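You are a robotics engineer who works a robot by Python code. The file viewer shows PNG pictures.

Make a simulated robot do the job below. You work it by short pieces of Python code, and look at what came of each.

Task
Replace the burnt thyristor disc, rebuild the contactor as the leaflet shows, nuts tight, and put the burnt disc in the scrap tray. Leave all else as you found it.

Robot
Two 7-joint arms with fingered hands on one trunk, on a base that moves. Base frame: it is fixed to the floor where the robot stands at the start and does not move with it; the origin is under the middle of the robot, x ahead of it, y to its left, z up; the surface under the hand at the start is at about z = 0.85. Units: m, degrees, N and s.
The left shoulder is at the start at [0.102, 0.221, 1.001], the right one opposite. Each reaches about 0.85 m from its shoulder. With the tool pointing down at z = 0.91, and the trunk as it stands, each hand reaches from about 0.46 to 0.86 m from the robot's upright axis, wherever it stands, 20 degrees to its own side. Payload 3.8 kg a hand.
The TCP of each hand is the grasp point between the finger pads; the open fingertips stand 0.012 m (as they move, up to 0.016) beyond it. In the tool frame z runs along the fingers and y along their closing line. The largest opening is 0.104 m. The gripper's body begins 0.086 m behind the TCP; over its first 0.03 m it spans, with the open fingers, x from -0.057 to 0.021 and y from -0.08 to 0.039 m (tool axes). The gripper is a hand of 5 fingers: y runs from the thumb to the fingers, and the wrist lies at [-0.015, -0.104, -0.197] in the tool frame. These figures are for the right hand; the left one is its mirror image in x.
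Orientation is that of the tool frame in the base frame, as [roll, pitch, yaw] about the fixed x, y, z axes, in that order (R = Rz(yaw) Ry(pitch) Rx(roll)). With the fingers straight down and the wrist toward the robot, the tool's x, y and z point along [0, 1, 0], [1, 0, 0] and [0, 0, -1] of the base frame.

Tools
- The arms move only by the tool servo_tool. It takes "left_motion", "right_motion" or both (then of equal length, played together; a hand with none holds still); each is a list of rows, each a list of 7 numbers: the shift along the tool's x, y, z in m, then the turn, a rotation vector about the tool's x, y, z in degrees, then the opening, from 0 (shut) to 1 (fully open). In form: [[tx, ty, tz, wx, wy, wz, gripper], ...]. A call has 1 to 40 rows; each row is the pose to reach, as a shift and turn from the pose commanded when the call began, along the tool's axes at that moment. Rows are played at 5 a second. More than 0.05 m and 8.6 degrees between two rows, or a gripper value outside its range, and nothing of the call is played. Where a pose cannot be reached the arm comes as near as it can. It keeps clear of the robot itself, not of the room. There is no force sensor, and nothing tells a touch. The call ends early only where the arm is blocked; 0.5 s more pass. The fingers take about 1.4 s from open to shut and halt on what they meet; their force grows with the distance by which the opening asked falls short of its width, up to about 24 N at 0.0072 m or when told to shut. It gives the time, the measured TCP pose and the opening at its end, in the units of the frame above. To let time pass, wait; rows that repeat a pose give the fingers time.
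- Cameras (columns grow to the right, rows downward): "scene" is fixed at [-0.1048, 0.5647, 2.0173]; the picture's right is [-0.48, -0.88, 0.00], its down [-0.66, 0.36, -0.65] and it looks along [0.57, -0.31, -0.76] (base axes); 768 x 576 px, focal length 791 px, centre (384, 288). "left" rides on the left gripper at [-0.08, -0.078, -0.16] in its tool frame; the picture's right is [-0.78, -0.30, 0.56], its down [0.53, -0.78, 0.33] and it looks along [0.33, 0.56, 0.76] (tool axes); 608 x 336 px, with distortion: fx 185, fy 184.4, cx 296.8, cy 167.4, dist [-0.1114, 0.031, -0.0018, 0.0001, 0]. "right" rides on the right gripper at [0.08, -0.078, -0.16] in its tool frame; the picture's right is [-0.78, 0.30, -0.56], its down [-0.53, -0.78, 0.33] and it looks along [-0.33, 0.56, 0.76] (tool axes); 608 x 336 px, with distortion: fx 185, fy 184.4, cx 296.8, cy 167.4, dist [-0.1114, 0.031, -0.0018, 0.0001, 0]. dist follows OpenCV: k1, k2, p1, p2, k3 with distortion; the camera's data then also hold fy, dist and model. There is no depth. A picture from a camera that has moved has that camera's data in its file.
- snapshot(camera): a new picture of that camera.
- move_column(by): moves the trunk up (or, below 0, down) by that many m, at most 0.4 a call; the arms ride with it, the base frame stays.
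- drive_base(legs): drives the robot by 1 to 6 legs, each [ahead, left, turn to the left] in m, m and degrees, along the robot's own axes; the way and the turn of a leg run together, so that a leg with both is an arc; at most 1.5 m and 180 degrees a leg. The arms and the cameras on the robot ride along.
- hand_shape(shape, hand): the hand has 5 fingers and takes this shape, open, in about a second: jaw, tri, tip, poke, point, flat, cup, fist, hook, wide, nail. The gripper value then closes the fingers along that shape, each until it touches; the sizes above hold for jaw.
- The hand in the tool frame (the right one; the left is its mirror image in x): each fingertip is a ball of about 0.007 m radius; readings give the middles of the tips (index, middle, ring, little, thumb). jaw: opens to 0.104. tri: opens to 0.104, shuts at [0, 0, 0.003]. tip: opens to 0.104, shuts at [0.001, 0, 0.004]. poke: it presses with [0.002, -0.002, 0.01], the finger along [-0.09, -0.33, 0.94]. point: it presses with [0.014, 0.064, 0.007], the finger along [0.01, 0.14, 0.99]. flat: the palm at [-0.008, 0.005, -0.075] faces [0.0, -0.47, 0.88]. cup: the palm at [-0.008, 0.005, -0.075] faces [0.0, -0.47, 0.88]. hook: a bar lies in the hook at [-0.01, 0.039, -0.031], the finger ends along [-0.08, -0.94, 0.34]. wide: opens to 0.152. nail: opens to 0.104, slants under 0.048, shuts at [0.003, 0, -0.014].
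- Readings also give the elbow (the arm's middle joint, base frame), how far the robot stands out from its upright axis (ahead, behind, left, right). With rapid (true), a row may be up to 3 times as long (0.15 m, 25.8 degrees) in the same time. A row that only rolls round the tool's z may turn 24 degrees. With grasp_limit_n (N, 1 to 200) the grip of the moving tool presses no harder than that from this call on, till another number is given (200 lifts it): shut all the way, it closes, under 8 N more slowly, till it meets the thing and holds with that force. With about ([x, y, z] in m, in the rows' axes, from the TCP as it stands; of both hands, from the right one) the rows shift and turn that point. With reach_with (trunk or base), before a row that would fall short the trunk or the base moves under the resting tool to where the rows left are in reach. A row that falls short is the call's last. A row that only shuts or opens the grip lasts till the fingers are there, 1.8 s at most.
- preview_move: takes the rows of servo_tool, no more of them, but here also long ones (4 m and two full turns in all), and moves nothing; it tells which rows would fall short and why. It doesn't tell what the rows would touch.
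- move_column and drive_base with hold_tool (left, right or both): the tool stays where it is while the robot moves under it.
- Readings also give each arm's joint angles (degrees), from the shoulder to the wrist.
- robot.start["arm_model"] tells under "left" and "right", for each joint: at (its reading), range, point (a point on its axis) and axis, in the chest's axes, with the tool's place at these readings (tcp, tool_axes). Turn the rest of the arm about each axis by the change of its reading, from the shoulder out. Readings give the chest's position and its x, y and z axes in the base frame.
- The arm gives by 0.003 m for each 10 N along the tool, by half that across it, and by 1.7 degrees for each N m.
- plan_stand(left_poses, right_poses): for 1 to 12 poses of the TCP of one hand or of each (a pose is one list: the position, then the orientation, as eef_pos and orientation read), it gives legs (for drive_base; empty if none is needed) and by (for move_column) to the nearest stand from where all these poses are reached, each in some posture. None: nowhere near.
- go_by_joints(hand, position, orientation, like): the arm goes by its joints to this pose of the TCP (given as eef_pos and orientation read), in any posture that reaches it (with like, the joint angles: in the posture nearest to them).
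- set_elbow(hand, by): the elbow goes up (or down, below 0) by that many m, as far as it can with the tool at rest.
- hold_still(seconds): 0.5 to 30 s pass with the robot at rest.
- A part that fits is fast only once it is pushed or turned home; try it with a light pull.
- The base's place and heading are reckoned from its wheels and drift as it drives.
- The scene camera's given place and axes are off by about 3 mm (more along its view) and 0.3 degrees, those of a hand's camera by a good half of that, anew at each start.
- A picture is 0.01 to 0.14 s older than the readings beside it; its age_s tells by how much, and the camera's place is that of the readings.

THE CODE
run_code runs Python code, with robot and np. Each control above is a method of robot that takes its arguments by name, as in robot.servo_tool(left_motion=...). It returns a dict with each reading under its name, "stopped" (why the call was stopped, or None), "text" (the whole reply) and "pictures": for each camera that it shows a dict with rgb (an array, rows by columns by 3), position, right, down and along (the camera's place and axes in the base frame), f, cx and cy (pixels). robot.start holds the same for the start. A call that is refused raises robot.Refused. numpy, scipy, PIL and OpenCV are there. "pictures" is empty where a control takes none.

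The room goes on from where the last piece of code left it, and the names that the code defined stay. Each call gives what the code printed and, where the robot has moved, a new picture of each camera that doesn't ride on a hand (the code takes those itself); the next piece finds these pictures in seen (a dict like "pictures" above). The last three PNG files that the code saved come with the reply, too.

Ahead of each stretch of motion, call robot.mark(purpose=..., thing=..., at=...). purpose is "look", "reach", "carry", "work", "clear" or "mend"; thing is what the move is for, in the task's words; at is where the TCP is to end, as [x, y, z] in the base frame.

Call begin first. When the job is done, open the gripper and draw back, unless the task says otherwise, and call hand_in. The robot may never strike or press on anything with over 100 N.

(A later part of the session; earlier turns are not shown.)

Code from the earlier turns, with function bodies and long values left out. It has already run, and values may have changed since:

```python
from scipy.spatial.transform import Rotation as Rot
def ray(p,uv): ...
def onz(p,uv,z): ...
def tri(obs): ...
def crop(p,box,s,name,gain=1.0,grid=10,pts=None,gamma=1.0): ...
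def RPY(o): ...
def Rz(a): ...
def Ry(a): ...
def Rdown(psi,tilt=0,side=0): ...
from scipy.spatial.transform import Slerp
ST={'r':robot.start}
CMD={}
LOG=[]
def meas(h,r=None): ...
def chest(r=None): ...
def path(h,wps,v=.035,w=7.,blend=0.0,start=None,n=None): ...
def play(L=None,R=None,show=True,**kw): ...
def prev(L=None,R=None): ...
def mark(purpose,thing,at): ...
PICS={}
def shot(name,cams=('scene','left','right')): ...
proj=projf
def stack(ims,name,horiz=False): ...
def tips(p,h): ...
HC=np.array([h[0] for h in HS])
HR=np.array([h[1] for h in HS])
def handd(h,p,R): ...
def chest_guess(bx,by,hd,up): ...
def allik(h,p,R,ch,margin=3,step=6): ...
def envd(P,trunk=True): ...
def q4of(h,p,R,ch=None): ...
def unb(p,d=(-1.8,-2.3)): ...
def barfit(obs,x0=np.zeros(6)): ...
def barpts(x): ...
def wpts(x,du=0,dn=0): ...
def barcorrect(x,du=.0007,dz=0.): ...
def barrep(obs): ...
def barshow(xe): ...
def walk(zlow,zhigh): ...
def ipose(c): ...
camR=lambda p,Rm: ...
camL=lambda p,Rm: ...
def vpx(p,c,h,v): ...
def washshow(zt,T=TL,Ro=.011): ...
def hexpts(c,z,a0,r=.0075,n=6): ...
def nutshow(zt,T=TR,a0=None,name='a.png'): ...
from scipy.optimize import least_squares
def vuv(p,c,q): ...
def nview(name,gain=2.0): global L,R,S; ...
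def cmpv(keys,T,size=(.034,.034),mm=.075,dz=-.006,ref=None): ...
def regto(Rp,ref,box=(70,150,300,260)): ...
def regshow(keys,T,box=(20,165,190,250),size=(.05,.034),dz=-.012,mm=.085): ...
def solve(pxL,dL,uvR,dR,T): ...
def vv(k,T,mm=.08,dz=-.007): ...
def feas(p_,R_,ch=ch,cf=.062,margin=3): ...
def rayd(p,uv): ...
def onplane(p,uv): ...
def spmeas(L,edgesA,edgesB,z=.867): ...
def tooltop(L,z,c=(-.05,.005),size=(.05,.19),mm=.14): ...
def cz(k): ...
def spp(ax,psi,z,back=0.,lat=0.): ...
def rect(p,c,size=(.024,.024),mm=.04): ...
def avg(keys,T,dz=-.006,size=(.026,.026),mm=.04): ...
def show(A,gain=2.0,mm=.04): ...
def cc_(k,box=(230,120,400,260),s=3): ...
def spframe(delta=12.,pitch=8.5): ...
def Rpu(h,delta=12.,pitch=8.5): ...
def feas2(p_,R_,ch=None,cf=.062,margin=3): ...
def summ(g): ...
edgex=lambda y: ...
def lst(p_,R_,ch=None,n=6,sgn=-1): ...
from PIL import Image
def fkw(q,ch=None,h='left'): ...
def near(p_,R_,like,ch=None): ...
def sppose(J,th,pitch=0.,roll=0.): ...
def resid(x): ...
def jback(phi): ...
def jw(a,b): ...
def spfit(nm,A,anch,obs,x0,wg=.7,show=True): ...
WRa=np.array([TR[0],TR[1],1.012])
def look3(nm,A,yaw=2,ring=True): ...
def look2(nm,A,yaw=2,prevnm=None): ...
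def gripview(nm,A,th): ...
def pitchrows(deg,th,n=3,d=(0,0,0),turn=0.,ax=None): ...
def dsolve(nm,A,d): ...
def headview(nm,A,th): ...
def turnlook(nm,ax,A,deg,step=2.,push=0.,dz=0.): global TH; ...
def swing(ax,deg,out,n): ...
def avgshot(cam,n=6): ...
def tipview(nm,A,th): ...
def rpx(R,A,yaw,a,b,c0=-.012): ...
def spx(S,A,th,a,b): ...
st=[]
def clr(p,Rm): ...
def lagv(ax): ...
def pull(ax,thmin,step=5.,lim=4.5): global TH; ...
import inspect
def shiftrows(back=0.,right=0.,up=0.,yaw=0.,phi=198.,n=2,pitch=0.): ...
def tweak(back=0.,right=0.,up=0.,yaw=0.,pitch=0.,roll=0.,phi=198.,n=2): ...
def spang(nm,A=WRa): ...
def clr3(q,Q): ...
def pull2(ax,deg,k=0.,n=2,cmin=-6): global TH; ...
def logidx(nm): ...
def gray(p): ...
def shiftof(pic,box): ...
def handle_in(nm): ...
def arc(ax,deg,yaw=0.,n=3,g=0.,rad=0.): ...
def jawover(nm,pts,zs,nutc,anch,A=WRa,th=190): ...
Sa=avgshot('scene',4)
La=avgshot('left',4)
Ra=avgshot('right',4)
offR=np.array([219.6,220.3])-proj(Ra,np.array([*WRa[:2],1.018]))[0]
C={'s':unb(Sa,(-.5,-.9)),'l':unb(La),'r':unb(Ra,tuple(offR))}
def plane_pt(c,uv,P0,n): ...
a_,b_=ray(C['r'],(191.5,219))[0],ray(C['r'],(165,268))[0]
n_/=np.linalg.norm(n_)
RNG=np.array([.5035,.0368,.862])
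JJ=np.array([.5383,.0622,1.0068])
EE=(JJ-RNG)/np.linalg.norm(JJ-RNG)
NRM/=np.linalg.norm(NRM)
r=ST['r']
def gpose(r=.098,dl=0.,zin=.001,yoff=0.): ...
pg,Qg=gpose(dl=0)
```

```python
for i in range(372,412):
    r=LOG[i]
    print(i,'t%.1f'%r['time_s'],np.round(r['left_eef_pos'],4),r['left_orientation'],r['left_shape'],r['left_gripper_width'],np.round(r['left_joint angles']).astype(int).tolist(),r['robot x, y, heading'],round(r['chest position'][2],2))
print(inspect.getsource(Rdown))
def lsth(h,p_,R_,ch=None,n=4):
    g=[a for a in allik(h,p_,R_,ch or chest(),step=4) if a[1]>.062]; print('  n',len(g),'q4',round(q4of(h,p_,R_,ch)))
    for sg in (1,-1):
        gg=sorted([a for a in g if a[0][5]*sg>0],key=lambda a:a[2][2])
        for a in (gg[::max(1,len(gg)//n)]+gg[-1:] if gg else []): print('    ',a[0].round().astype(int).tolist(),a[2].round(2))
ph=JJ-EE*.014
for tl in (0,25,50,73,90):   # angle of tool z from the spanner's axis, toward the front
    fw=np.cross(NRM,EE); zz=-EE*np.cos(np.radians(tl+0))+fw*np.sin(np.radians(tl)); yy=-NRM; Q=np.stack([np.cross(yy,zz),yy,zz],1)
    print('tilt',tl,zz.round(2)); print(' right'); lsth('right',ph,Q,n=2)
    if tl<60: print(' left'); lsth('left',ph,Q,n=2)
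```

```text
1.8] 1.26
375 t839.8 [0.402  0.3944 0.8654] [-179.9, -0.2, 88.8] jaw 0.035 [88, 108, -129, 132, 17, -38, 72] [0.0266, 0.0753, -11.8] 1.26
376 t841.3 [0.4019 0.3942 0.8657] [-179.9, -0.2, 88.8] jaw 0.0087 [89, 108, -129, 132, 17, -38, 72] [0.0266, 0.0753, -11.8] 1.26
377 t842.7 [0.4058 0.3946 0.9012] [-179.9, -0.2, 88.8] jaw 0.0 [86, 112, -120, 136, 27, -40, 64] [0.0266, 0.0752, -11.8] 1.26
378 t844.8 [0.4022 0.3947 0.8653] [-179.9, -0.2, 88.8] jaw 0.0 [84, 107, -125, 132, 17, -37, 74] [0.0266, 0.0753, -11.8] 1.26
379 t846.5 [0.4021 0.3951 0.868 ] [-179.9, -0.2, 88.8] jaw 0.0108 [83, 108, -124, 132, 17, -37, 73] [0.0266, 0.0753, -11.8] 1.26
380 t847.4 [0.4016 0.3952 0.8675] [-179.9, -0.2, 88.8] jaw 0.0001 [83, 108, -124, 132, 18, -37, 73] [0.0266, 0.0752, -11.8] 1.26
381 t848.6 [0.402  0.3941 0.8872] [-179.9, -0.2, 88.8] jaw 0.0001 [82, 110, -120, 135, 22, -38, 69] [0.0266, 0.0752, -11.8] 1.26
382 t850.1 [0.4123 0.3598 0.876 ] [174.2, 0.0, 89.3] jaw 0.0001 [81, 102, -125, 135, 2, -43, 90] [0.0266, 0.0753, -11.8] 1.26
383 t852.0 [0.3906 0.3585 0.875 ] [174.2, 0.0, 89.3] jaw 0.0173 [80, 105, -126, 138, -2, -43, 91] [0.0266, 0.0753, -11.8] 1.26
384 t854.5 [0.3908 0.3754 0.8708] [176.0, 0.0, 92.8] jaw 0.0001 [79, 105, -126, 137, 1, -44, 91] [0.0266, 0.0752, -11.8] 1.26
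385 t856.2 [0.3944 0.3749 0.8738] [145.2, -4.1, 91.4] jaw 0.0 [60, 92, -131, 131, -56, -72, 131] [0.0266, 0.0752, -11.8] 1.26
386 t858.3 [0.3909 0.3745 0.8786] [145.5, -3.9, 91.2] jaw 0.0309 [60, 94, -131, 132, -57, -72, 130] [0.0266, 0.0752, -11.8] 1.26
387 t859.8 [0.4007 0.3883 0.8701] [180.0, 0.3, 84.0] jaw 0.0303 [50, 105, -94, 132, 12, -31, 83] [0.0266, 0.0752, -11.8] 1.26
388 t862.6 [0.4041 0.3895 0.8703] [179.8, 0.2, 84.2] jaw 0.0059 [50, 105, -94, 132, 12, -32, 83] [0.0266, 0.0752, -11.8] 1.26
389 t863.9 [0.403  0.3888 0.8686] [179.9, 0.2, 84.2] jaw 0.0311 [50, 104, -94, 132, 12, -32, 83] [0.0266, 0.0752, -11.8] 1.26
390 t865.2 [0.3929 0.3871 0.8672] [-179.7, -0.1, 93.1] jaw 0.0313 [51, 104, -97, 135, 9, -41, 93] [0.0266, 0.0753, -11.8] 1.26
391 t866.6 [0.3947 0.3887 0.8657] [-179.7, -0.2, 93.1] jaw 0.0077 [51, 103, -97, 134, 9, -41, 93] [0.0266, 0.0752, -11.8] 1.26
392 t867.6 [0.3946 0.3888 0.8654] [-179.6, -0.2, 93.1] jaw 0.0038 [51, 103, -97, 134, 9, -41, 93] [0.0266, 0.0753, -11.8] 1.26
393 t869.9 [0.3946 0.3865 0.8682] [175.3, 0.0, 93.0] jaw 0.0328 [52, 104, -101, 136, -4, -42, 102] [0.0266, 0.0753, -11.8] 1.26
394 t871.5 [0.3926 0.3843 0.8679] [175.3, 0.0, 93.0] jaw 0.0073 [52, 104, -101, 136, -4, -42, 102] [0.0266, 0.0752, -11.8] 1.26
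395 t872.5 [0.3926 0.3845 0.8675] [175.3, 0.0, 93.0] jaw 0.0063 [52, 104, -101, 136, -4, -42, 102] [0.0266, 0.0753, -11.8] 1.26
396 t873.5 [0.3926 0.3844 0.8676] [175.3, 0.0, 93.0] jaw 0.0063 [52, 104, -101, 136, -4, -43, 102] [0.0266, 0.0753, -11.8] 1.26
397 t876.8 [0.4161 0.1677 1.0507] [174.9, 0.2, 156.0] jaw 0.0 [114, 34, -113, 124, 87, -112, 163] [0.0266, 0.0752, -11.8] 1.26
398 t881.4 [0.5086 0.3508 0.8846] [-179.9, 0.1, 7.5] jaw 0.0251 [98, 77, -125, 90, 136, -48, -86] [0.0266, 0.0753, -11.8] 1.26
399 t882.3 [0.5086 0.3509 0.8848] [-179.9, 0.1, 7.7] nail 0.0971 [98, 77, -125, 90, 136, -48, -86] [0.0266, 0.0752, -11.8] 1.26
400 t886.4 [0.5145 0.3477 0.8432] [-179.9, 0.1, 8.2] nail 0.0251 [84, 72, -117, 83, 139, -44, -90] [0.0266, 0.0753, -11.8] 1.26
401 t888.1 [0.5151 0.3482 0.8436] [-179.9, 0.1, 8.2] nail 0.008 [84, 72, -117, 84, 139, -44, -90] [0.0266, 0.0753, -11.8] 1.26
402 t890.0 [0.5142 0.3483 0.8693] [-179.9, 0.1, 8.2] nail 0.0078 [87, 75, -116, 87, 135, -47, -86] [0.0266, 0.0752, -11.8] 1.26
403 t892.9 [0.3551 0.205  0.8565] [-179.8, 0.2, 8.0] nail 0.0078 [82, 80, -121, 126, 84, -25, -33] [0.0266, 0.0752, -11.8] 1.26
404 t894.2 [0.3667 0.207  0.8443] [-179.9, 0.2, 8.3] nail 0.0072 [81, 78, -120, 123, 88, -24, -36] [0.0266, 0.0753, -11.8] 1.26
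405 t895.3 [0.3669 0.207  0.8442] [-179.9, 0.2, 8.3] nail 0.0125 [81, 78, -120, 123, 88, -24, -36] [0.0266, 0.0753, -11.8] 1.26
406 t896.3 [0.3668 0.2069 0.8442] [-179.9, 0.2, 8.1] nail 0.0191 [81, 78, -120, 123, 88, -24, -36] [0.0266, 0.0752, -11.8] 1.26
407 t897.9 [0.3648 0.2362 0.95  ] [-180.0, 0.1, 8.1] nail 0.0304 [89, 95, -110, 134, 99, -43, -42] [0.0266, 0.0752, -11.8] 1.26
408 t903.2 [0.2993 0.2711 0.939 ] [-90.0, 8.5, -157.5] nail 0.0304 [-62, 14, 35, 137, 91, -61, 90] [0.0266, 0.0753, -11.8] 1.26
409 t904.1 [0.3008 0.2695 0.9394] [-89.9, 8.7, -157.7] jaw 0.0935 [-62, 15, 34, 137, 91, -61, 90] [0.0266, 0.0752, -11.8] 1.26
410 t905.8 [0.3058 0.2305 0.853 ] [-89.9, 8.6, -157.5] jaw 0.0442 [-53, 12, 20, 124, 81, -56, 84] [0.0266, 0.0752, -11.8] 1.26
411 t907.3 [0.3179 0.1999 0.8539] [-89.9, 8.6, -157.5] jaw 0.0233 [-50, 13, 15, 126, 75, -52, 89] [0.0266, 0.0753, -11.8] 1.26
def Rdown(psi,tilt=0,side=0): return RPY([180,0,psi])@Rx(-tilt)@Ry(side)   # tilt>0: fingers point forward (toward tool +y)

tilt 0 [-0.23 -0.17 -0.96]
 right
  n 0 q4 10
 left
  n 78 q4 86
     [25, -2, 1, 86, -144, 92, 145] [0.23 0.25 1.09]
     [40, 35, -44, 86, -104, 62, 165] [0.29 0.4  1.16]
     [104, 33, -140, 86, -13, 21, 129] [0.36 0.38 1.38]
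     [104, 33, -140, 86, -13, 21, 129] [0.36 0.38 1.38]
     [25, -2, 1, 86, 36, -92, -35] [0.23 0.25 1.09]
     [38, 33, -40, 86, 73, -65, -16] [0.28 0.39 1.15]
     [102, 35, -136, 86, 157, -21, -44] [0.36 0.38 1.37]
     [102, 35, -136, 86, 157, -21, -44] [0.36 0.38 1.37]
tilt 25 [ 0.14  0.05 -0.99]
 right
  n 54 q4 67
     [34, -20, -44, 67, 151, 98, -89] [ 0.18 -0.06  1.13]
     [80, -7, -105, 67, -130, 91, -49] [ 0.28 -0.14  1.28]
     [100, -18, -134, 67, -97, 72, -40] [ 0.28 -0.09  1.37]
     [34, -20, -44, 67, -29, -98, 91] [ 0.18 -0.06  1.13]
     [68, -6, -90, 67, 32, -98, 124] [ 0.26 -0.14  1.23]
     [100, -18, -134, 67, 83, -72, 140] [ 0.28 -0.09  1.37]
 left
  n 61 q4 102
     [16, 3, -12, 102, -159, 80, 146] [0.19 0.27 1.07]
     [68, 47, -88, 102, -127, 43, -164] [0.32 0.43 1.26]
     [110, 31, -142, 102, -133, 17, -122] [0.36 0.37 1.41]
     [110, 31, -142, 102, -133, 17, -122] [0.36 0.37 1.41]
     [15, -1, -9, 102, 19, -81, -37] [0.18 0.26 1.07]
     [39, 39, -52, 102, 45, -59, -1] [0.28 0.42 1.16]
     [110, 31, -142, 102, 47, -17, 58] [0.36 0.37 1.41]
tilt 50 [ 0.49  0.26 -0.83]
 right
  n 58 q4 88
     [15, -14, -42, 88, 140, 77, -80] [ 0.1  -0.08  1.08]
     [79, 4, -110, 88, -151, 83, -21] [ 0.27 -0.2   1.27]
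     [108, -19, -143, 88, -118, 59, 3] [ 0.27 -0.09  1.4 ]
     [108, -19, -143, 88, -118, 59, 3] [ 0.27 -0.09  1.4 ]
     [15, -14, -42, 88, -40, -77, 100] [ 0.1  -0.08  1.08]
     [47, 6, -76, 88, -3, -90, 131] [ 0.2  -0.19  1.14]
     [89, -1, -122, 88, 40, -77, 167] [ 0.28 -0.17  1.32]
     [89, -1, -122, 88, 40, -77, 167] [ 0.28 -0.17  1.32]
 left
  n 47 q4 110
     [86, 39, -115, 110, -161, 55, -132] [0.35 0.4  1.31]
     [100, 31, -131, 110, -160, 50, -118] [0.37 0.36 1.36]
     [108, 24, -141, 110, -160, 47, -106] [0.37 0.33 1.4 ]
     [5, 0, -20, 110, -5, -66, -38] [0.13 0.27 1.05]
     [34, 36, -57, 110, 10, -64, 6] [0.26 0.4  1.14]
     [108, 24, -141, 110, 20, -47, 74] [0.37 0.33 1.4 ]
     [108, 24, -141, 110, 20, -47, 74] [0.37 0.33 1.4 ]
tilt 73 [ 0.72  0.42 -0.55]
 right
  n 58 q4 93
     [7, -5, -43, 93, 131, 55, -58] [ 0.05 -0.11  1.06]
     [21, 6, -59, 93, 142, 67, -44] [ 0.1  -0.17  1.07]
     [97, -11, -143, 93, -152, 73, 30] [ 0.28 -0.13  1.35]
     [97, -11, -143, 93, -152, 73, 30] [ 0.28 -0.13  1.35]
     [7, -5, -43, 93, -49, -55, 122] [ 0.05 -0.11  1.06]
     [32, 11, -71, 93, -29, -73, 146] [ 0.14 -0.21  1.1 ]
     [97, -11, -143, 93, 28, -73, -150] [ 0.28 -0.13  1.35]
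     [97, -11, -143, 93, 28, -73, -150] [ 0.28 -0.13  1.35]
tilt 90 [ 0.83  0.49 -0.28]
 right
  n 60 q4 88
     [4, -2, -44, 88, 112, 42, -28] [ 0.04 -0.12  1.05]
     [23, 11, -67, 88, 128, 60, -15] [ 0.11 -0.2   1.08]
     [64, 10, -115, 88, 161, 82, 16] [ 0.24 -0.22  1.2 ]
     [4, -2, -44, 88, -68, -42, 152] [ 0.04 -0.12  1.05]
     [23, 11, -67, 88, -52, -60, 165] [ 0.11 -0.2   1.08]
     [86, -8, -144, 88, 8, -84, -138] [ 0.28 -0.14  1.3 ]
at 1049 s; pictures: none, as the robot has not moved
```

```python
FW=np.cross(NRM,EE); tl=70
zz=-EE*np.cos(np.radians(tl))+FW*np.sin(np.radians(tl)); QG=np.stack([np.cross(-NRM,zz),-NRM,zz],1)
PG=JJ-EE*.058-zz*.0025; print(PG,QG.round(2))
PPRE=PG-zz*.036
RL_=RPY([-92,11.5,170]); PLW=np.array([.425,.21,1.09])
Lr=path('left',[([.435,.12,1.03],None,.1),(PLW,RL_,.22)],v=.03,w=6,blend=1.)
Qm=Slerp([0,1],Rot.from_matrix([CMD['right'][1],QG]))
Rr=path('right',[([.575,0.,1.085],Qm(.3).as_matrix(),.18),([.495,.012,1.05],Qm(.8).as_matrix(),.22),(PPRE,QG,.22)],v=.025,w=7,blend=1.2)
print(len(Lr),len(Rr)); print(prev(L=Lr,R=Rr))
SP=np.array([RNG+EE*k for k in np.linspace(0,.158,17)])
def hpts(h,p_,R_): return (HC*[1 if h=='left' else -1,1,1])@R_.T+p_
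for i in range(0,len(Rr),2):
    a=hpts('right',*Rr[i][:2]); b=hpts('left',*Lr[min(i,len(Lr)-1)][:2])
    d=np.linalg.norm(a[:,None]-b[None],axis=2)-HR[:,None]-HR[None]
    print(i,'env %d'%(handd('right',*Rr[i][:2])*1e3),'span %d'%((np.linalg.norm(a[:,None]-SP[None],axis=2)-HR[:,None]-.012).min()*1e3),'left %d'%(d.min()*1e3),'| Lenv %d'%(handd('left',*Lr[min(i,len(Lr)-1)][:2])*1e3))
def hand_over_R(ph,p_):
    e=jback(ph); fw=jback(ph+90); z_=-e*np.cos(np.radians(tl))+fw*np.sin(np.radians(tl)); y_=np.array([0,0,-1.]); return np.array(p_),np.stack([np.cross(y_,z_),y_,z_],1)
lsth('right',PG,QG,n=3); lsth('right',*hand_over_R(-20,[.47,-.02,1.10]),n=3); lsth('right',*hand_over_R(-30,[.47,.02,1.10]),n=3)
```

```text
[0.5232 0.0515 0.9527] [[ 0.5   0.51  0.7 ]
 [ 0.32 -0.86  0.4 ]
 [ 0.8   0.03 -0.59]]
9 16
every row is in reach
left fingertips at the last pose, as now bent (base frame): [[0.432, 0.205, 1.084], [0.414, 0.208, 1.083], [0.399, 0.215, 1.083], [0.386, 0.23, 1.077], [0.423, 0.209, 1.092]]
right fingertips at the last pose, as now bent (base frame): [[0.511, 0.028, 0.979], [0.503, 0.022, 0.966], [0.493, 0.014, 0.955], [0.478, 0.004, 0.95], [0.492, 0.051, 0.974]]
0 env 53 span 82 left 150 | Lenv 49
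2 env 53 span 76 left 169 | Lenv 64
4 env 56 span 74 left 180 | Lenv 80
6 env 51 span 63 left 180 | Lenv 103
8 env 49 span 54 left 179 | Lenv 125
10 env 54 span 52 left 172 | Lenv 125
12 env 40 span 40 left 153 | Lenv 125
14 env 12 span 18 left 122 | Lenv 125
  n 56 q4 90
     [5, -4, -43, 90, 130, 54, -56] [ 0.04 -0.11  1.05]
     [14, 4, -54, 90, 138, 62, -47] [ 0.08 -0.16  1.06]
     [30, 12, -73, 90, 150, 71, -33] [ 0.13 -0.21  1.09]
     [91, -10, -143, 90, -155, 74, 27] [ 0.28 -0.14  1.32]
     [5, -4, -43, 90, -50, -54, 124] [ 0.04 -0.11  1.05]
     [16, 6, -57, 90, -41, -63, 135] [ 0.08 -0.17  1.06]
     [42, 14, -86, 90, -21, -76, 157] [ 0.17 -0.23  1.12]
     [89, -8, -141, 90, 23, -75, -155] [ 0.28 -0.15  1.31]
     [91, -10, -143, 90, 25, -74, -153] [ 0.28 -0.14  1.32]
  n 63 q4 88
     [27, -2, -2, 88, -123, 112, -75] [ 0.15 -0.17  1.09]
     [38, 28, -35, 88, -88, 84, -67] [ 0.14 -0.3   1.14]
     [72, 44, -87, 88, -50, 58, -78] [ 0.17 -0.37  1.27]
     [109, 31, -141, 88, 5, 46, -111] [ 0.21 -0.33  1.4 ]
     [109, 31, -141, 88, 5, 46, -111] [ 0.21 -0.33  1.4 ]
     [27, -2, -2, 88, 57, -112, 105] [ 0.15 -0.17  1.09]
     [34, 23, -28, 88, 86, -90, 113] [ 0.14 -0.28  1.13]
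     [57, 41, -66, 88, 115, -67, 108] [ 0.16 -0.35  1.22]
     [92, 41, -114, 88, 152, -50, 89] [ 0.19 -0.36  1.33]
     [95, 40, -119, 88, 157, -48, 86] [ 0.19 -0.36  1.35]
  n 72 q4 98
     [20, -4, -7, 98, -127, 103, -64] [ 0.12 -0.15  1.08]
     [27, 20, -28, 98, -104, 82, -54] [ 0.12 -0.26  1.1 ]
     [63, 44, -78, 98, -68, 48, -57] [ 0.16 -0.36  1.24]
     [109, 32, -137, 98, 4, 29, -104] [ 0.21 -0.33  1.4 ]
     [111, 29, -141, 98, 12, 29, -109] [ 0.21 -0.32  1.41]
     [20, -4, -7, 98, 53, -103, 116] [ 0.12 -0.15  1.08]
     [26, 18, -25, 98, 73, -85, 125] [ 0.12 -0.25  1.1 ]
     [55, 42, -67, 98, 105, -54, 125] [ 0.15 -0.36  1.21]
     [100, 38, -125, 98, 161, -30, 94] [ 0.2  -0.35  1.36]
     [100, 38, -125, 98, 161, -30, 94] [ 0.2  -0.35  1.36]
at 1049 s; pictures: scene
```

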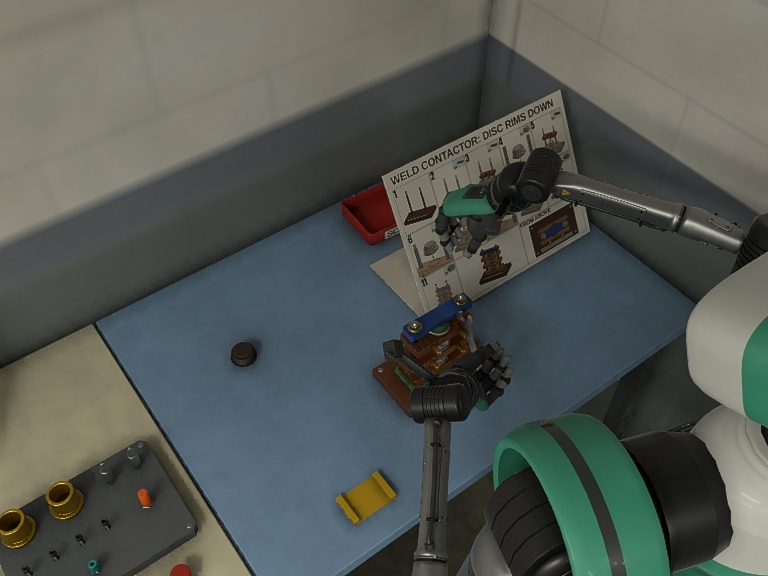

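```python
PH,QH=hand_over_R(-30,[.47,.02,1.10])
Qm2=Slerp([0,1],Rot.from_matrix([QG,QH]))
def carry_rows(start): return path('right',[(PG-FW*.02+[0,0,.008],QG,0.,.012),(PG-FW*.05+[0,-.01,.06],Qm2(.1).as_matrix(),0.),(PH,QH,0.)],v=.025,w=7,blend=.8,start=start)
full=Rr+[(PG,QG,.22)]+carry_rows((PG,QG,0.)); print(len(full),prev(R=full)[:400])
t=prev(L=Lr,R=Rr); assert t.startswith('every'),t
mark('mend','spanner',PPRE); play(L=Lr,R=Rr,grasp_limit_n=200)
S,L,R=shot('c6_43'); print(ST['r']['right_fingertips'],ST['r']['right_elbow'])
def spview(nm,extra=None):
    S,L,R=[PICS[nm,k] for k in 'slr']; ims=[]
    P=np.array([JJ-EE*k for k in (0,.03,.058,.1,.151)]); T=tips(R,'right')
    for c,hw,sc in ((unb(S,(-.5,-.9)),45,7),(unb(L),45,7),(R,75,4)):
        u=proj(c,PG)[0].round().astype(int); ims.append(crop(c,(u[0]-hw,u[1]-hw,u[0]+hw,u[1]+hw),sc,None,gain=1.8,grid=10,pts=proj(c,np.r_[P,T])))
    stack(ims,'a.png',True)
spview('c6_43')
```

```text
35 every row is in reach
right fingertips at the last pose, as now bent (base frame): [[0.477, 0.022, 1.088], [0.46, 0.025, 1.087], [0.443, 0.024, 1.086], [0.427, 0.015, 1.085], [0.47, 0.022, 1.118]]
left t=1052.6 p=[0.4252 0.2086 1.0915] o=[-92.3  11.5 170. ] w=0.0229 q=[-13, 47, 13, 115, 97, -82, 99] | err mm [ 0.2 -1.4  1.5] deg [ 0.3 -0.1  0.1]
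right t=1052.6 p=[0.4999 0.0387 0.9739] o=[177.4 -53.6  33.1] w=0.0226 q=[88, 2, -134, 100, -164, 82, 19] | err mm [ 1.8  1.6 -0.2] deg [ 0.1 -0.1  0.1]
[[0.006, 0.0189, 0.0042], [-0.0112, 0.0185, 0.0037], [-0.0274, 0.0179, -0.0002], [-0.0428, 0.0216, -0.0125], [-0.0003, -0.0192, 0.0033]] [0.2821, -0.1934, 1.305]
at 1053 s; pictures: scene, a.png
```

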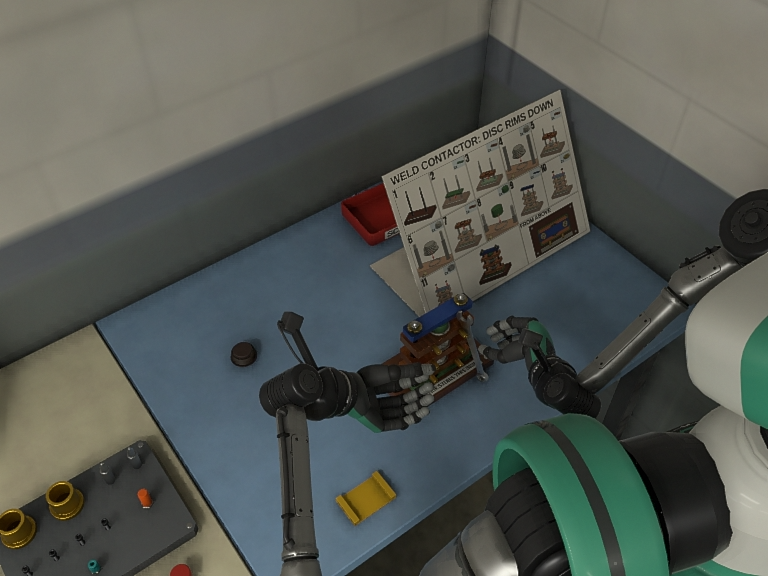

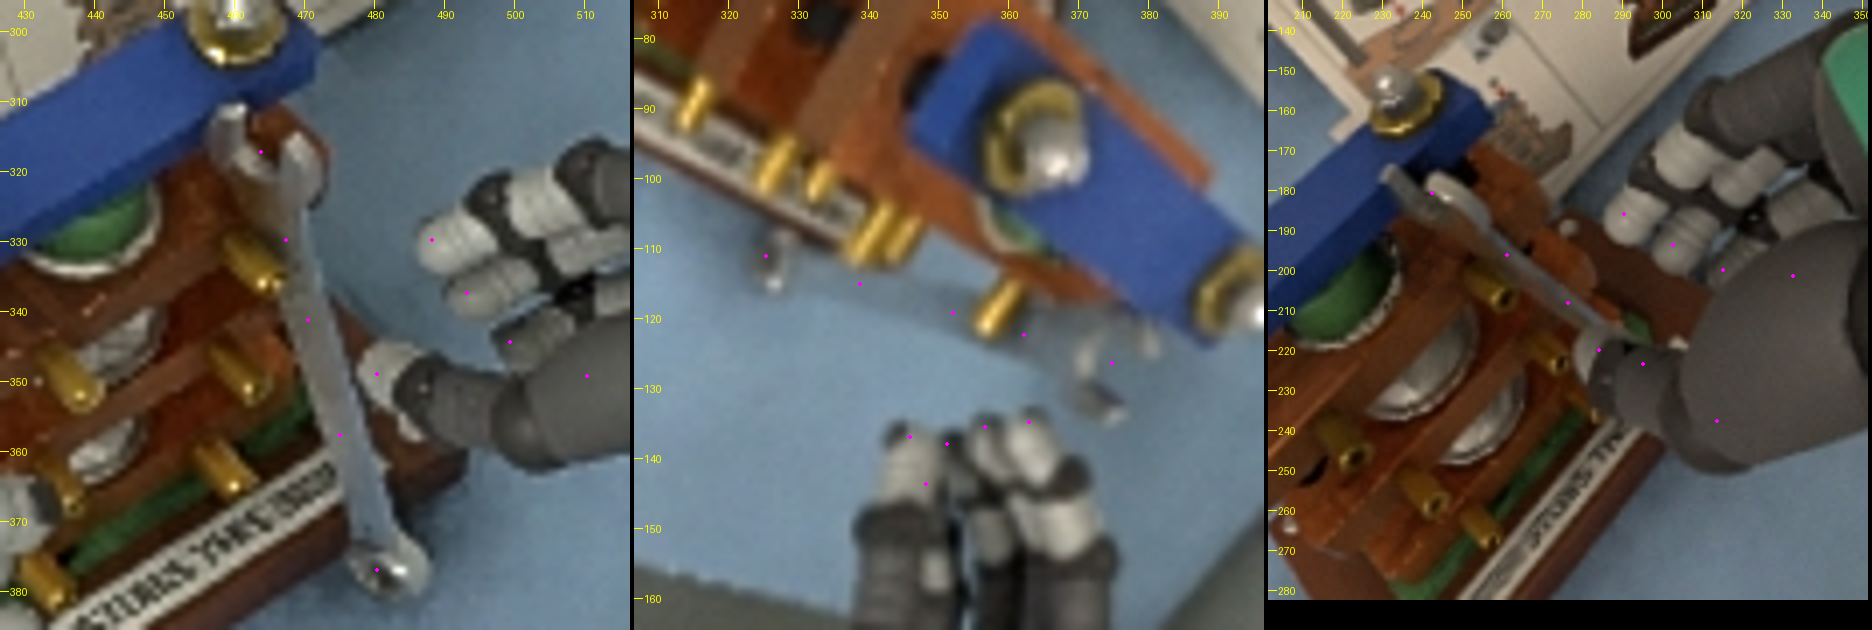

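```python
PGc=PG-[.0012,.001,0]
Rr=path('right',[(PGc,QG,.15)],v=.008); t=prev(R=Rr); assert t.startswith('every'),t
mark('mend','spanner',PG); play(R=Rr)
S,L,R=shot('c6_44'); spview('c6_44'); T=tips(R,'right'); print(((T-JJ)@np.stack([-EE,NRM,FW],1)*1e3).round(1))
```

```text
right t=1054.2 p=[0.5232 0.0495 0.9543] o=[177.2 -53.6  33.3] w=0.0150 q=[84, -1, -134, 91, -164, 77, 18] | err mm [ 1.2 -1.   1.6] deg [-0.  -0.2  0.1]
[[ 51.2 -15.5   1.5]
 [ 68.  -16.4  -4. ]
 [ 81.6 -17.3 -12.4]
 [ 92.7 -19.5 -29.3]
 [ 57.1  12.6  -0.3]]
at 1054 s; pictures: scene, a.png
```

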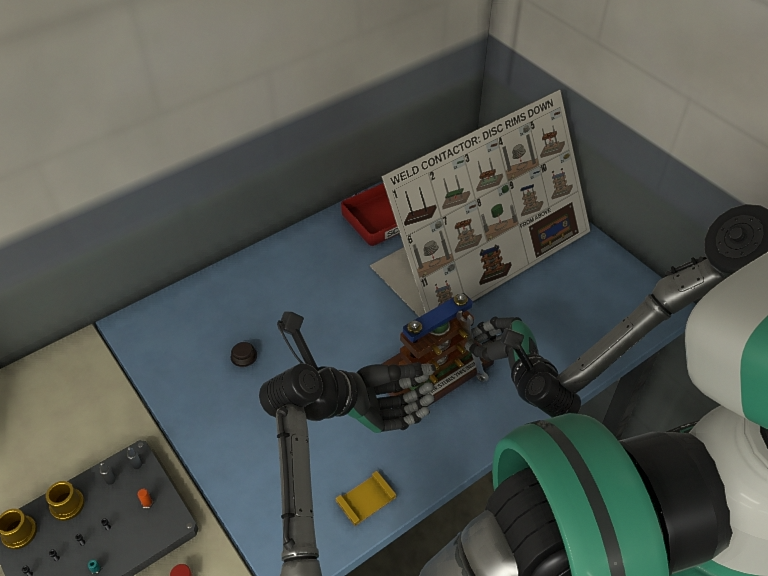

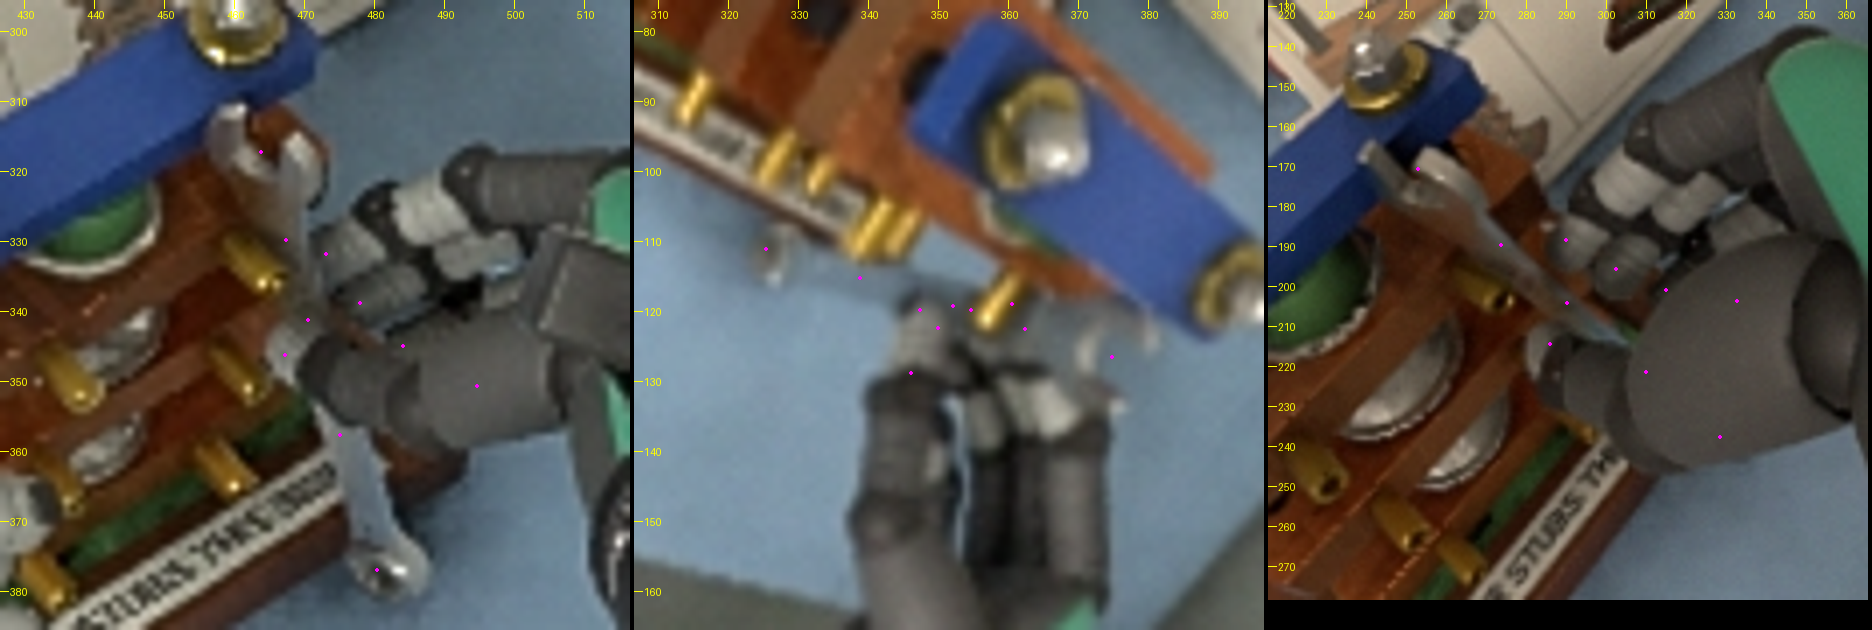

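```python
PGc2=PGc+FW*.0018+NRM*.0013
Rr=[(PGc2,QG,.12)]+[(PGc2,QG,0.)]*6; t=prev(R=Rr); assert t.startswith('every'),t
mark('mend','spanner',PG); play(R=Rr,grasp_limit_n=16)
S,L,R=shot('c6_45'); spview('c6_45'); T=tips(R,'right'); print(((T-JJ)@np.stack([-EE,NRM,FW],1)*1e3).round(1),ST['r']['right_fingertips'])
```

```text
right t=1056.5 p=[0.5245 0.0504 0.9547] o=[177.  -53.6  33.4] w=0.0010 q=[84, -1, -134, 90, -164, 77, 18] | err mm [ 1.7 -2.   2.6] deg [-0.1 -0.2  0.1]
[[ 51.2  -8.7   3. ]
 [ 66.4  -9.2  -2.8]
 [ 81.2  -2.8 -12.2]
 [ 91.2  -5.9 -28.8]
 [ 55.1   6.2  -0.3]] [[0.0054, 0.0071, 0.0037], [-0.0108, 0.0075, 0.0034], [-0.0279, 0.0011, -0.0004], [-0.043, 0.0041, -0.0126], [0.0007, -0.0078, 0.0019]]
at 1057 s; pictures: scene, a.png
```

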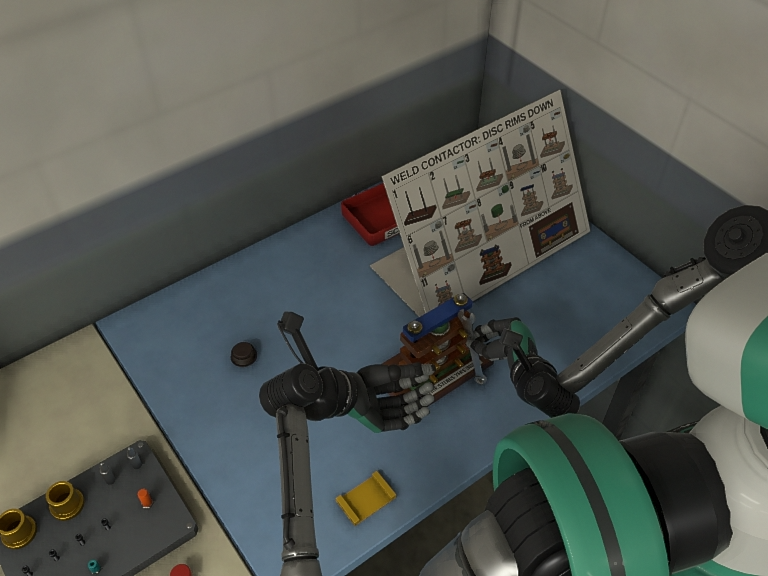

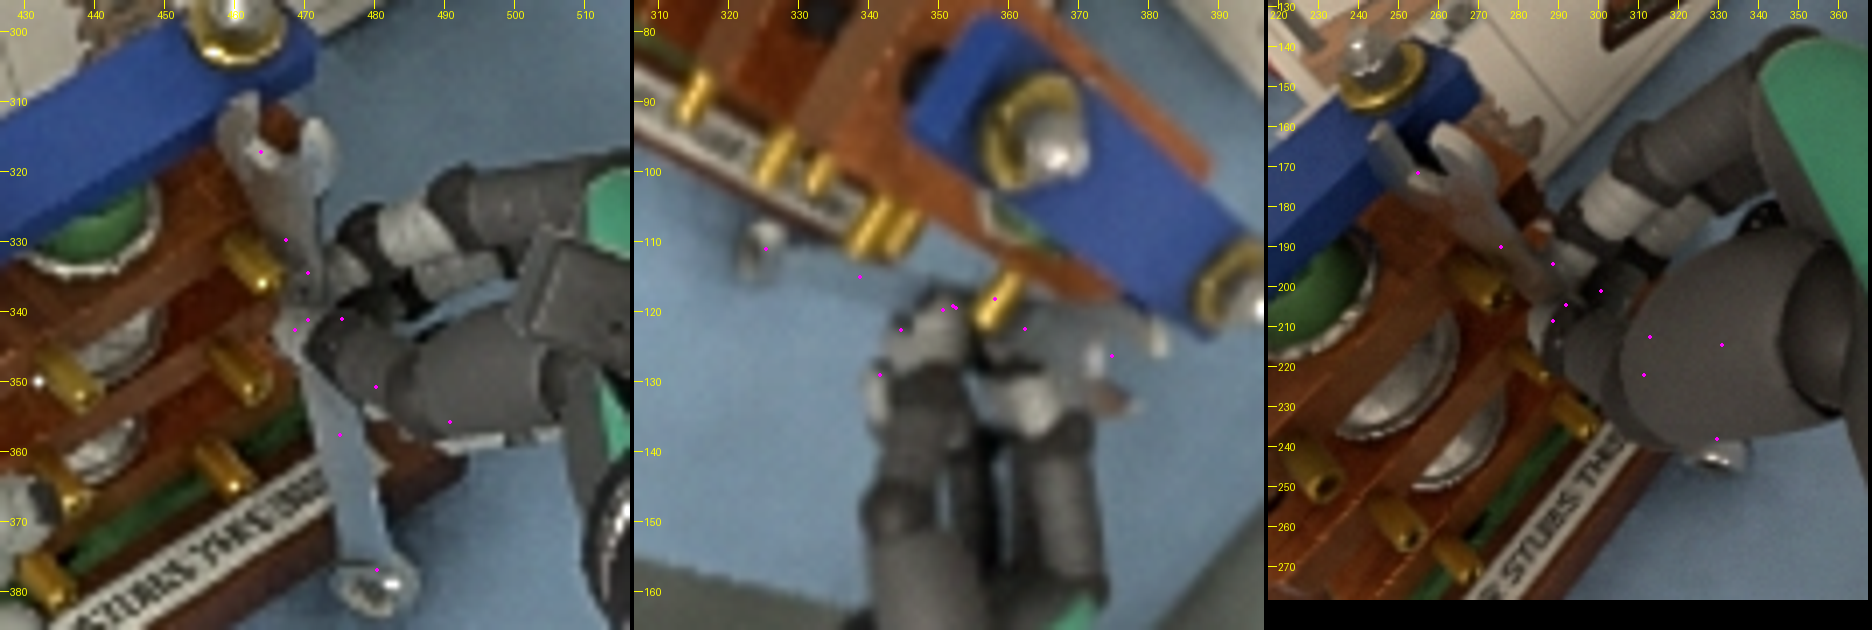

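```python
Rr=path('right',[(PGc2-FW*.012+[0,-.002,.008],QG,0.,.008),(PGc2-FW*.045+[0,-.01,.035],Qm2(.08).as_matrix(),0.)],v=.016,w=7,blend=.6); t=prev(R=Rr); assert t.startswith('every'),t
mark('mend','spanner',Rr[-1][0]); play(R=Rr)
S,L,R=shot('c6_46'); print(ST['r']['right_fingertips'])
def rview(nm,hw=(70,70,90),pts=None,c0=None):
    S,L,R=[PICS[nm,k] for k in 'slr']; ims=[]; pr=meas('right')[0] if c0 is None else c0
    for c,h,sc in ((unb(S,(-.5,-.9)),hw[0],5),(unb(L),hw[1],5),(R,hw[2],4)):
        u=proj(c,pr)[0].round().astype(int); ims.append(crop(c,(u[0]-h,u[1]-h,u[0]+h,u[1]+h),sc,None,gain=1.8,grid=10,pts=None if pts is None else proj(c,pts)))
    stack(ims,'a.png',True)
rview('c6_46')
```

```text
right t=1058.4 p=[0.4858 0.0204 1.0017] o=[-170.7  -52.3   24.3] w=0.0010 q=[91, 13, -130, 110, -164, 77, 16] | err mm [ 0.2 -0.2  1.8] deg [-0.1  0.   0. ]
[[0.0054, 0.0071, 0.0037], [-0.011, 0.0055, 0.0042], [-0.0269, 0.0005, 0.0], [-0.043, 0.0041, -0.0126], [0.0007, -0.0078, 0.0019]]
at 1058 s; pictures: scene
```

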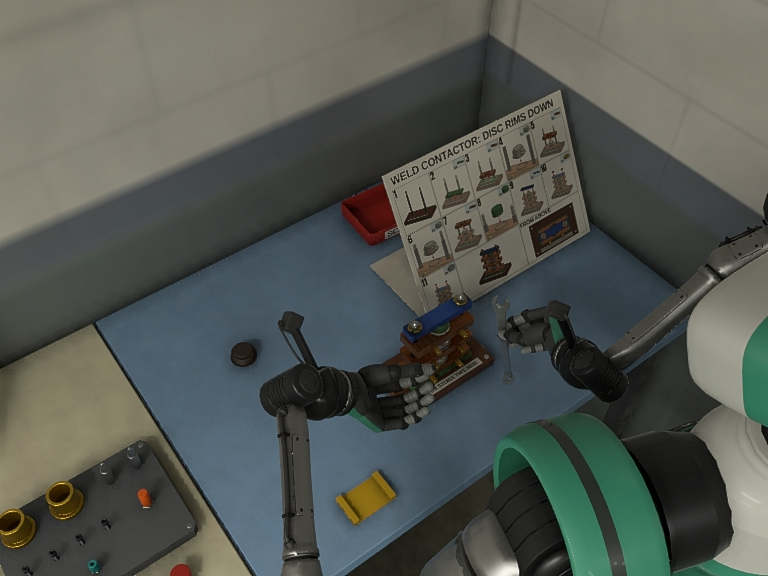

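```python
rview('c6_46'); import os; print(os.path.getmtime('a.png'), Image.open('a.png').size); Image.open('a.png').save('b.png')
```

```text
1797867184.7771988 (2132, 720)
at 1058 s; pictures: none, as the robot has not moved
```

```python
rview('c6_46',hw=(60,60,85))
```

```text
at 1058 s; pictures: a.png
```

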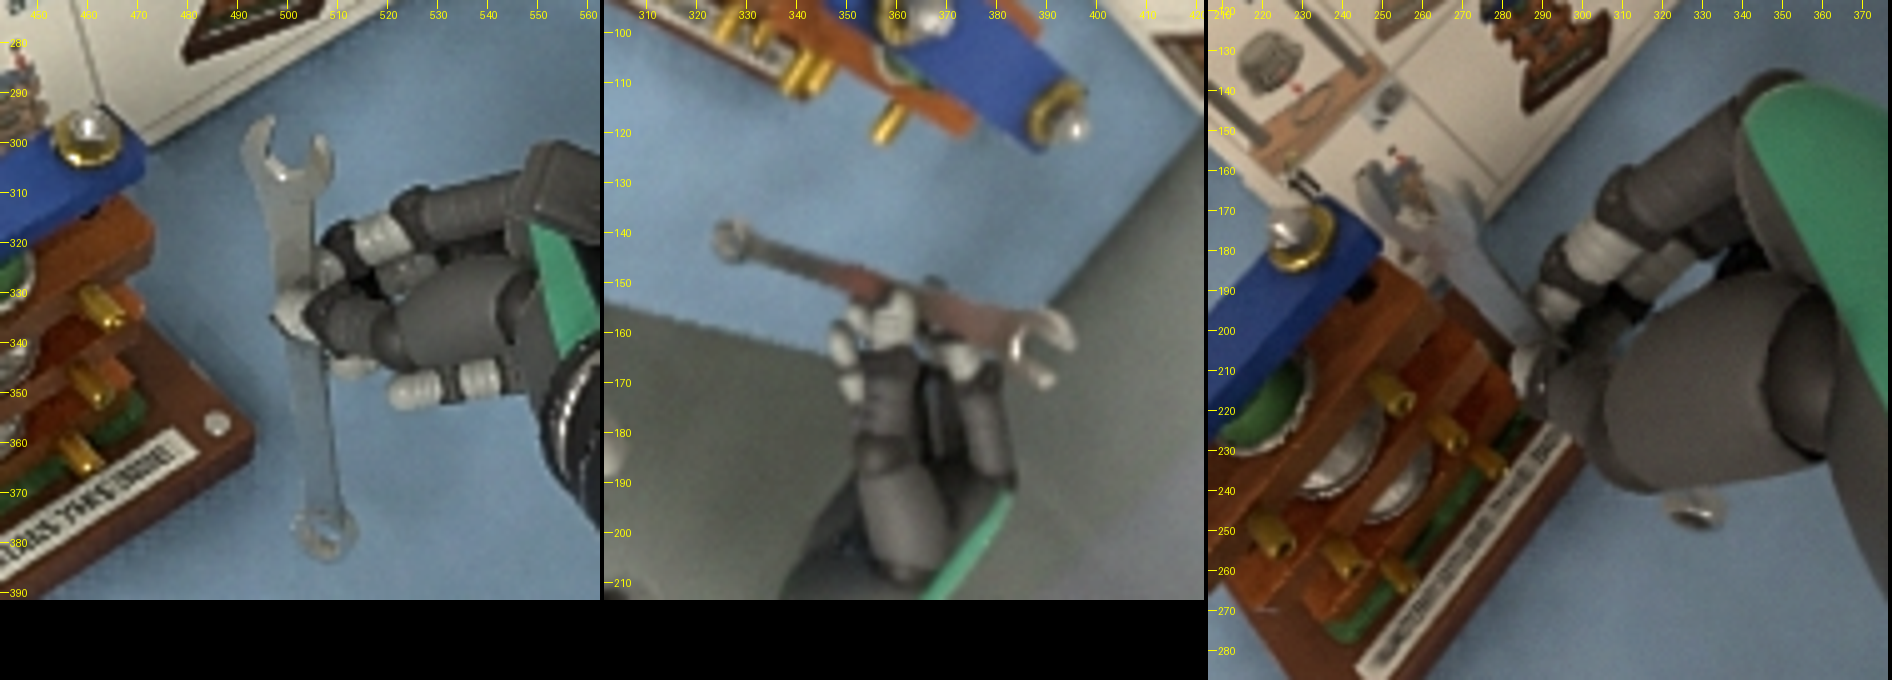

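```python
S,L,R=[PICS['c6_46',k] for k in 'slr']; Su,Lu=unb(S,(-.5,-.9)),unb(L)
ring,e1=tri([(Su,(507.5,378.5)),(Lu,(327,141.5)),(R,(328,245))]); ta,e2=tri([(Su,(495.5,295.5)),(Lu,(394,161.5)),(R,(245,160))]); tb,e3=tri([(Su,(507,299.5)),(Lu,(390,170)),(R,(271,163))])
print(ring,e1);print(ta,e2);print(tb,e3); print(np.linalg.norm(ta-tb),np.linalg.norm((ta+tb)/2-ring))
# model fit: x along the handle to the head, z = normal of the face without '13'
MOD={'ring':np.array([-.151,0,0]),'lt':np.array([.0105,.0052,0]),'rt':np.array([.0066,-.0098,0]),'seat':np.array([-.0073,.002,0])}
obs=[('ring',Su,(507.5,378.5)),('ring',Lu,(327,141.5)),('ring',R,(328,245)),('lt',Su,(495.5,295.5)),('lt',Lu,(394,161.5)),('lt',R,(245,160)),('rt',Su,(507,299.5)),('rt',Lu,(390,170)),('rt',R,(271,163)),('seat',Su,(499,307.5)),('seat',Lu,(383,163.3))]
def fitsp(obs,J0,R0):
    def res(x):
        Q=Rot.from_rotvec(x[3:]).as_matrix()@R0; return np.concatenate([proj(c,J0+x[:3]/100+Q@MOD[k])[0]-uv for k,c,uv in obs])
    f=least_squares(res,np.zeros(6)); print('res',np.round(f.fun,1)); return J0+f.x[:3]/100,Rot.from_rotvec(f.x[3:]).as_matrix()@R0
J_,R_s=fitsp(obs,(ta+tb)/2,np.stack([EE,np.cross(NRM,EE),NRM],1))
pr,Rr_=meas('right'); JINR=Rr_.T@(J_-pr); RINR=Rr_.T@R_s; print(JINR,'\n',RINR.round(2)); print('tips in spanner frame',((tips(R,'right')-J_)@R_s*1e3).round(1))
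```

```text
[0.4528 0.0225 0.9136] [array([-0.43, -0.4 ]), array([-0.48,  0.19]), array([ 0.32, -0.52])]
[0.5154 0.0244 1.0614] [array([-0.94,  1.13]), array([1.  , 0.39]), array([ 1.32, -0.71])]
[0.4989 0.0108 1.0593] [array([0.47, 1.86]), array([-0.55, -0.26]), array([-2.32, -3.96])]
0.021448919614007515 0.15659848909138166
res [-0.8  0.4 -1.  -0.8  0.5 -0.5  1.1  2.8 -0.7  2.3  4.5  0.9 -0.8  1.5 -0.1 -0.  -5.7 -3.5  0.4  0.3  0.7 -1.5]
[ 0.0503  0.0047 -0.0192] 
 [[ 0.93  0.37  0.02]
 [ 0.09 -0.18 -0.98]
 [-0.36  0.91 -0.21]]
tips in spanner frame [[-49.7   3.7  -7.9]
 [-65.3  -1.6  -6.8]
 [-79.  -10.4  -1.3]
 [-89.1 -28.5  -2.6]
 [-54.8   3.1   6.9]]
at 1058 s; pictures: none, as the robot has not moved
```

```python
JH=np.array([.515,-.01,1.03]); PHI=-25.
QH=Rz(PHI)@RINR.T; PH=JH-QH@JINR; print(PH,QH.round(2)); lsth('right',PH,QH,n=2)
Qm2=Slerp([0,1],Rot.from_matrix([CMD['right'][1],QH]))
Rr=path('right',[((CMD['right'][0]+PH)/2+[0,-.005,.012],Qm2(.5).as_matrix(),0.),(PH,QH,0.)],v=.02,w=6.5,blend=1.)
RLH=RPY([-91,12.5,PHI+190]); PLH=JH-.109*jback(PHI); PLpre=PLH-RLH[:,2]*.045
Lr=path('left',[(PLpre,RLH,.24)],n=len(Rr)); print(len(Rr)); t=prev(L=Lr,R=Rr); print(t[:300])
for i in range(0,len(Rr),2):
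    p_,R_=Rr[i][:2]; sp=p_+(JINR+np.outer(np.linspace(.0,-.151,9),RINR[:,0]))@R_.T
    a=hpts('right',p_,R_); b=hpts('left',*Lr[i][:2]); d=np.linalg.norm(a[:,None]-b[None],axis=2)-HR[:,None]-HR[None]
    print(i,'env %d'%(handd('right',p_,R_)*1e3),'span-env %d'%((envd(sp).min()-.015)*1e3),'span-left %d'%((np.linalg.norm(b[:,None]-sp[None],axis=2)-HR[:,None]-.011).min()*1e3),'hands %d'%(d.min()*1e3),'| Lenv %d'%(handd('left',*Lr[i][:2])*1e3))
```

```text
[0.4659 0.0125 1.0297] [[ 1.    0.01  0.06]
 [-0.06 -0.21  0.98]
 [ 0.02 -0.98 -0.21]]
  n 74 q4 91
     [21, -3, -9, 91, -137, 105, -75] [ 0.12 -0.15  1.08]
     [46, 34, -58, 91, -92, 69, -59] [ 0.15 -0.32  1.17]
     [105, 24, -141, 91, -8, 31, -98] [ 0.24 -0.3   1.39]
     [21, -3, -9, 91, 43, -105, 105] [ 0.12 -0.15  1.08]
     [43, 32, -54, 91, 85, -71, 121] [ 0.15 -0.31  1.16]
     [101, 29, -133, 91, 157, -32, 92] [ 0.23 -0.32  1.37]
13
every row is in reach
left fingertips at the last pose, as now bent (base frame): [[0.435, 0.074, 1.014], [0.419, 0.078, 1.011], [0.405, 0.086, 1.007], [0.394, 0.102, 1.002], [0.422, 0.078, 1.05]]
right fingertips at the last pose, as now bent (base frame): [[0.471, 0.014, 1.024], [0.455, 0.015, 1.0
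0 env 31 span-env 32 span-left 179 hands 158 | Lenv 120
2 env 38 span-env 39 span-left 159 hands 145 | Lenv 100
4 env 45 span-env 47 span-left 130 hands 129 | Lenv 82
6 env 51 span-env 53 span-left 96 hands 110 | Lenv 68
8 env 54 span-env 52 span-left 62 hands 88 | Lenv 59
10 env 56 span-env 48 span-left 33 hands 63 | Lenv 45
12 env 59 span-env 43 span-left 21 hands 45 | Lenv 39
at 1058 s; pictures: scene
```

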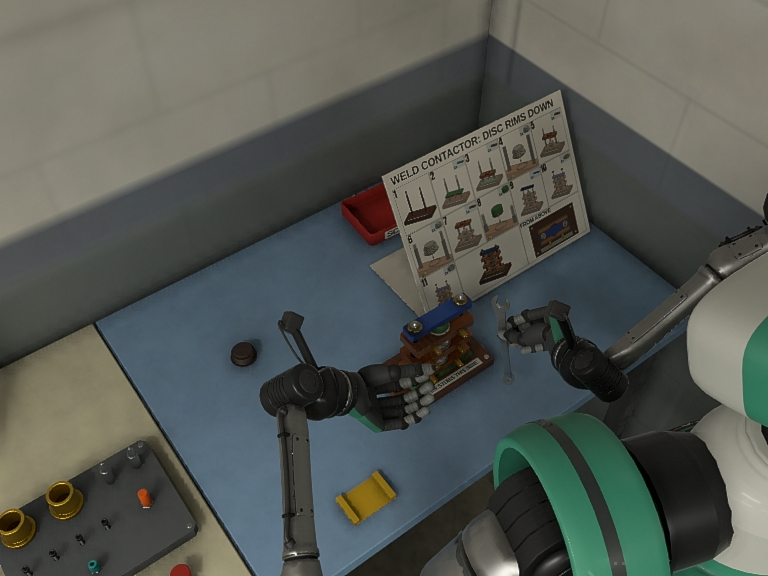

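```python
Rr=path('right',[((CMD['right'][0]+PH)/2+[0,-.005,.012],Qm2(.5).as_matrix(),0.),(PH,QH,0.)],v=.02,w=5.5,blend=1.); Lr=path('left',[(PLpre,RLH,.24)],n=len(Rr))
t=prev(L=Lr,R=Rr); assert t.startswith('every'),t
mark('mend','spanner',PH); play(L=Lr,R=Rr)
S,L,R=shot('c6_47'); print(ST['r']['right_fingertips'])
pr,Rr_=meas('right'); J_=pr+Rr_@JINR; R_s=Rr_@RINR
rview('c6_47',hw=(60,70,75),pts=np.array([J_+R_s@v for v in MOD.values()]),c0=J_-R_s[:,0]*.07)
```

```text
left t=1061.8 p=[0.4267 0.0807 1.033 ] o=[-91.4  12.6 165. ] w=0.0252 q=[3, 36, -13, 109, 83, -74, 100] | err mm [-1.   1.1  2.2] deg [ 0.4 -0.2  0.1]
right t=1061.8 p=[0.4665 0.0111 1.0317] o=[-101.6   -1.2   -3.3] w=0.0008 q=[82, 38, -107, 91, -56, 43, -68] | err mm [ 0.6 -1.4  2. ] deg [ 0.3 -0.1 -0.1]
[[0.0061, 0.0074, 0.0042], [-0.011, 0.0055, 0.0042], [-0.0267, 0.0008, -0.0014], [-0.043, 0.0041, -0.0126], [0.0007, -0.0078, 0.0019]]
at 1062 s; pictures: scene, a.png
```

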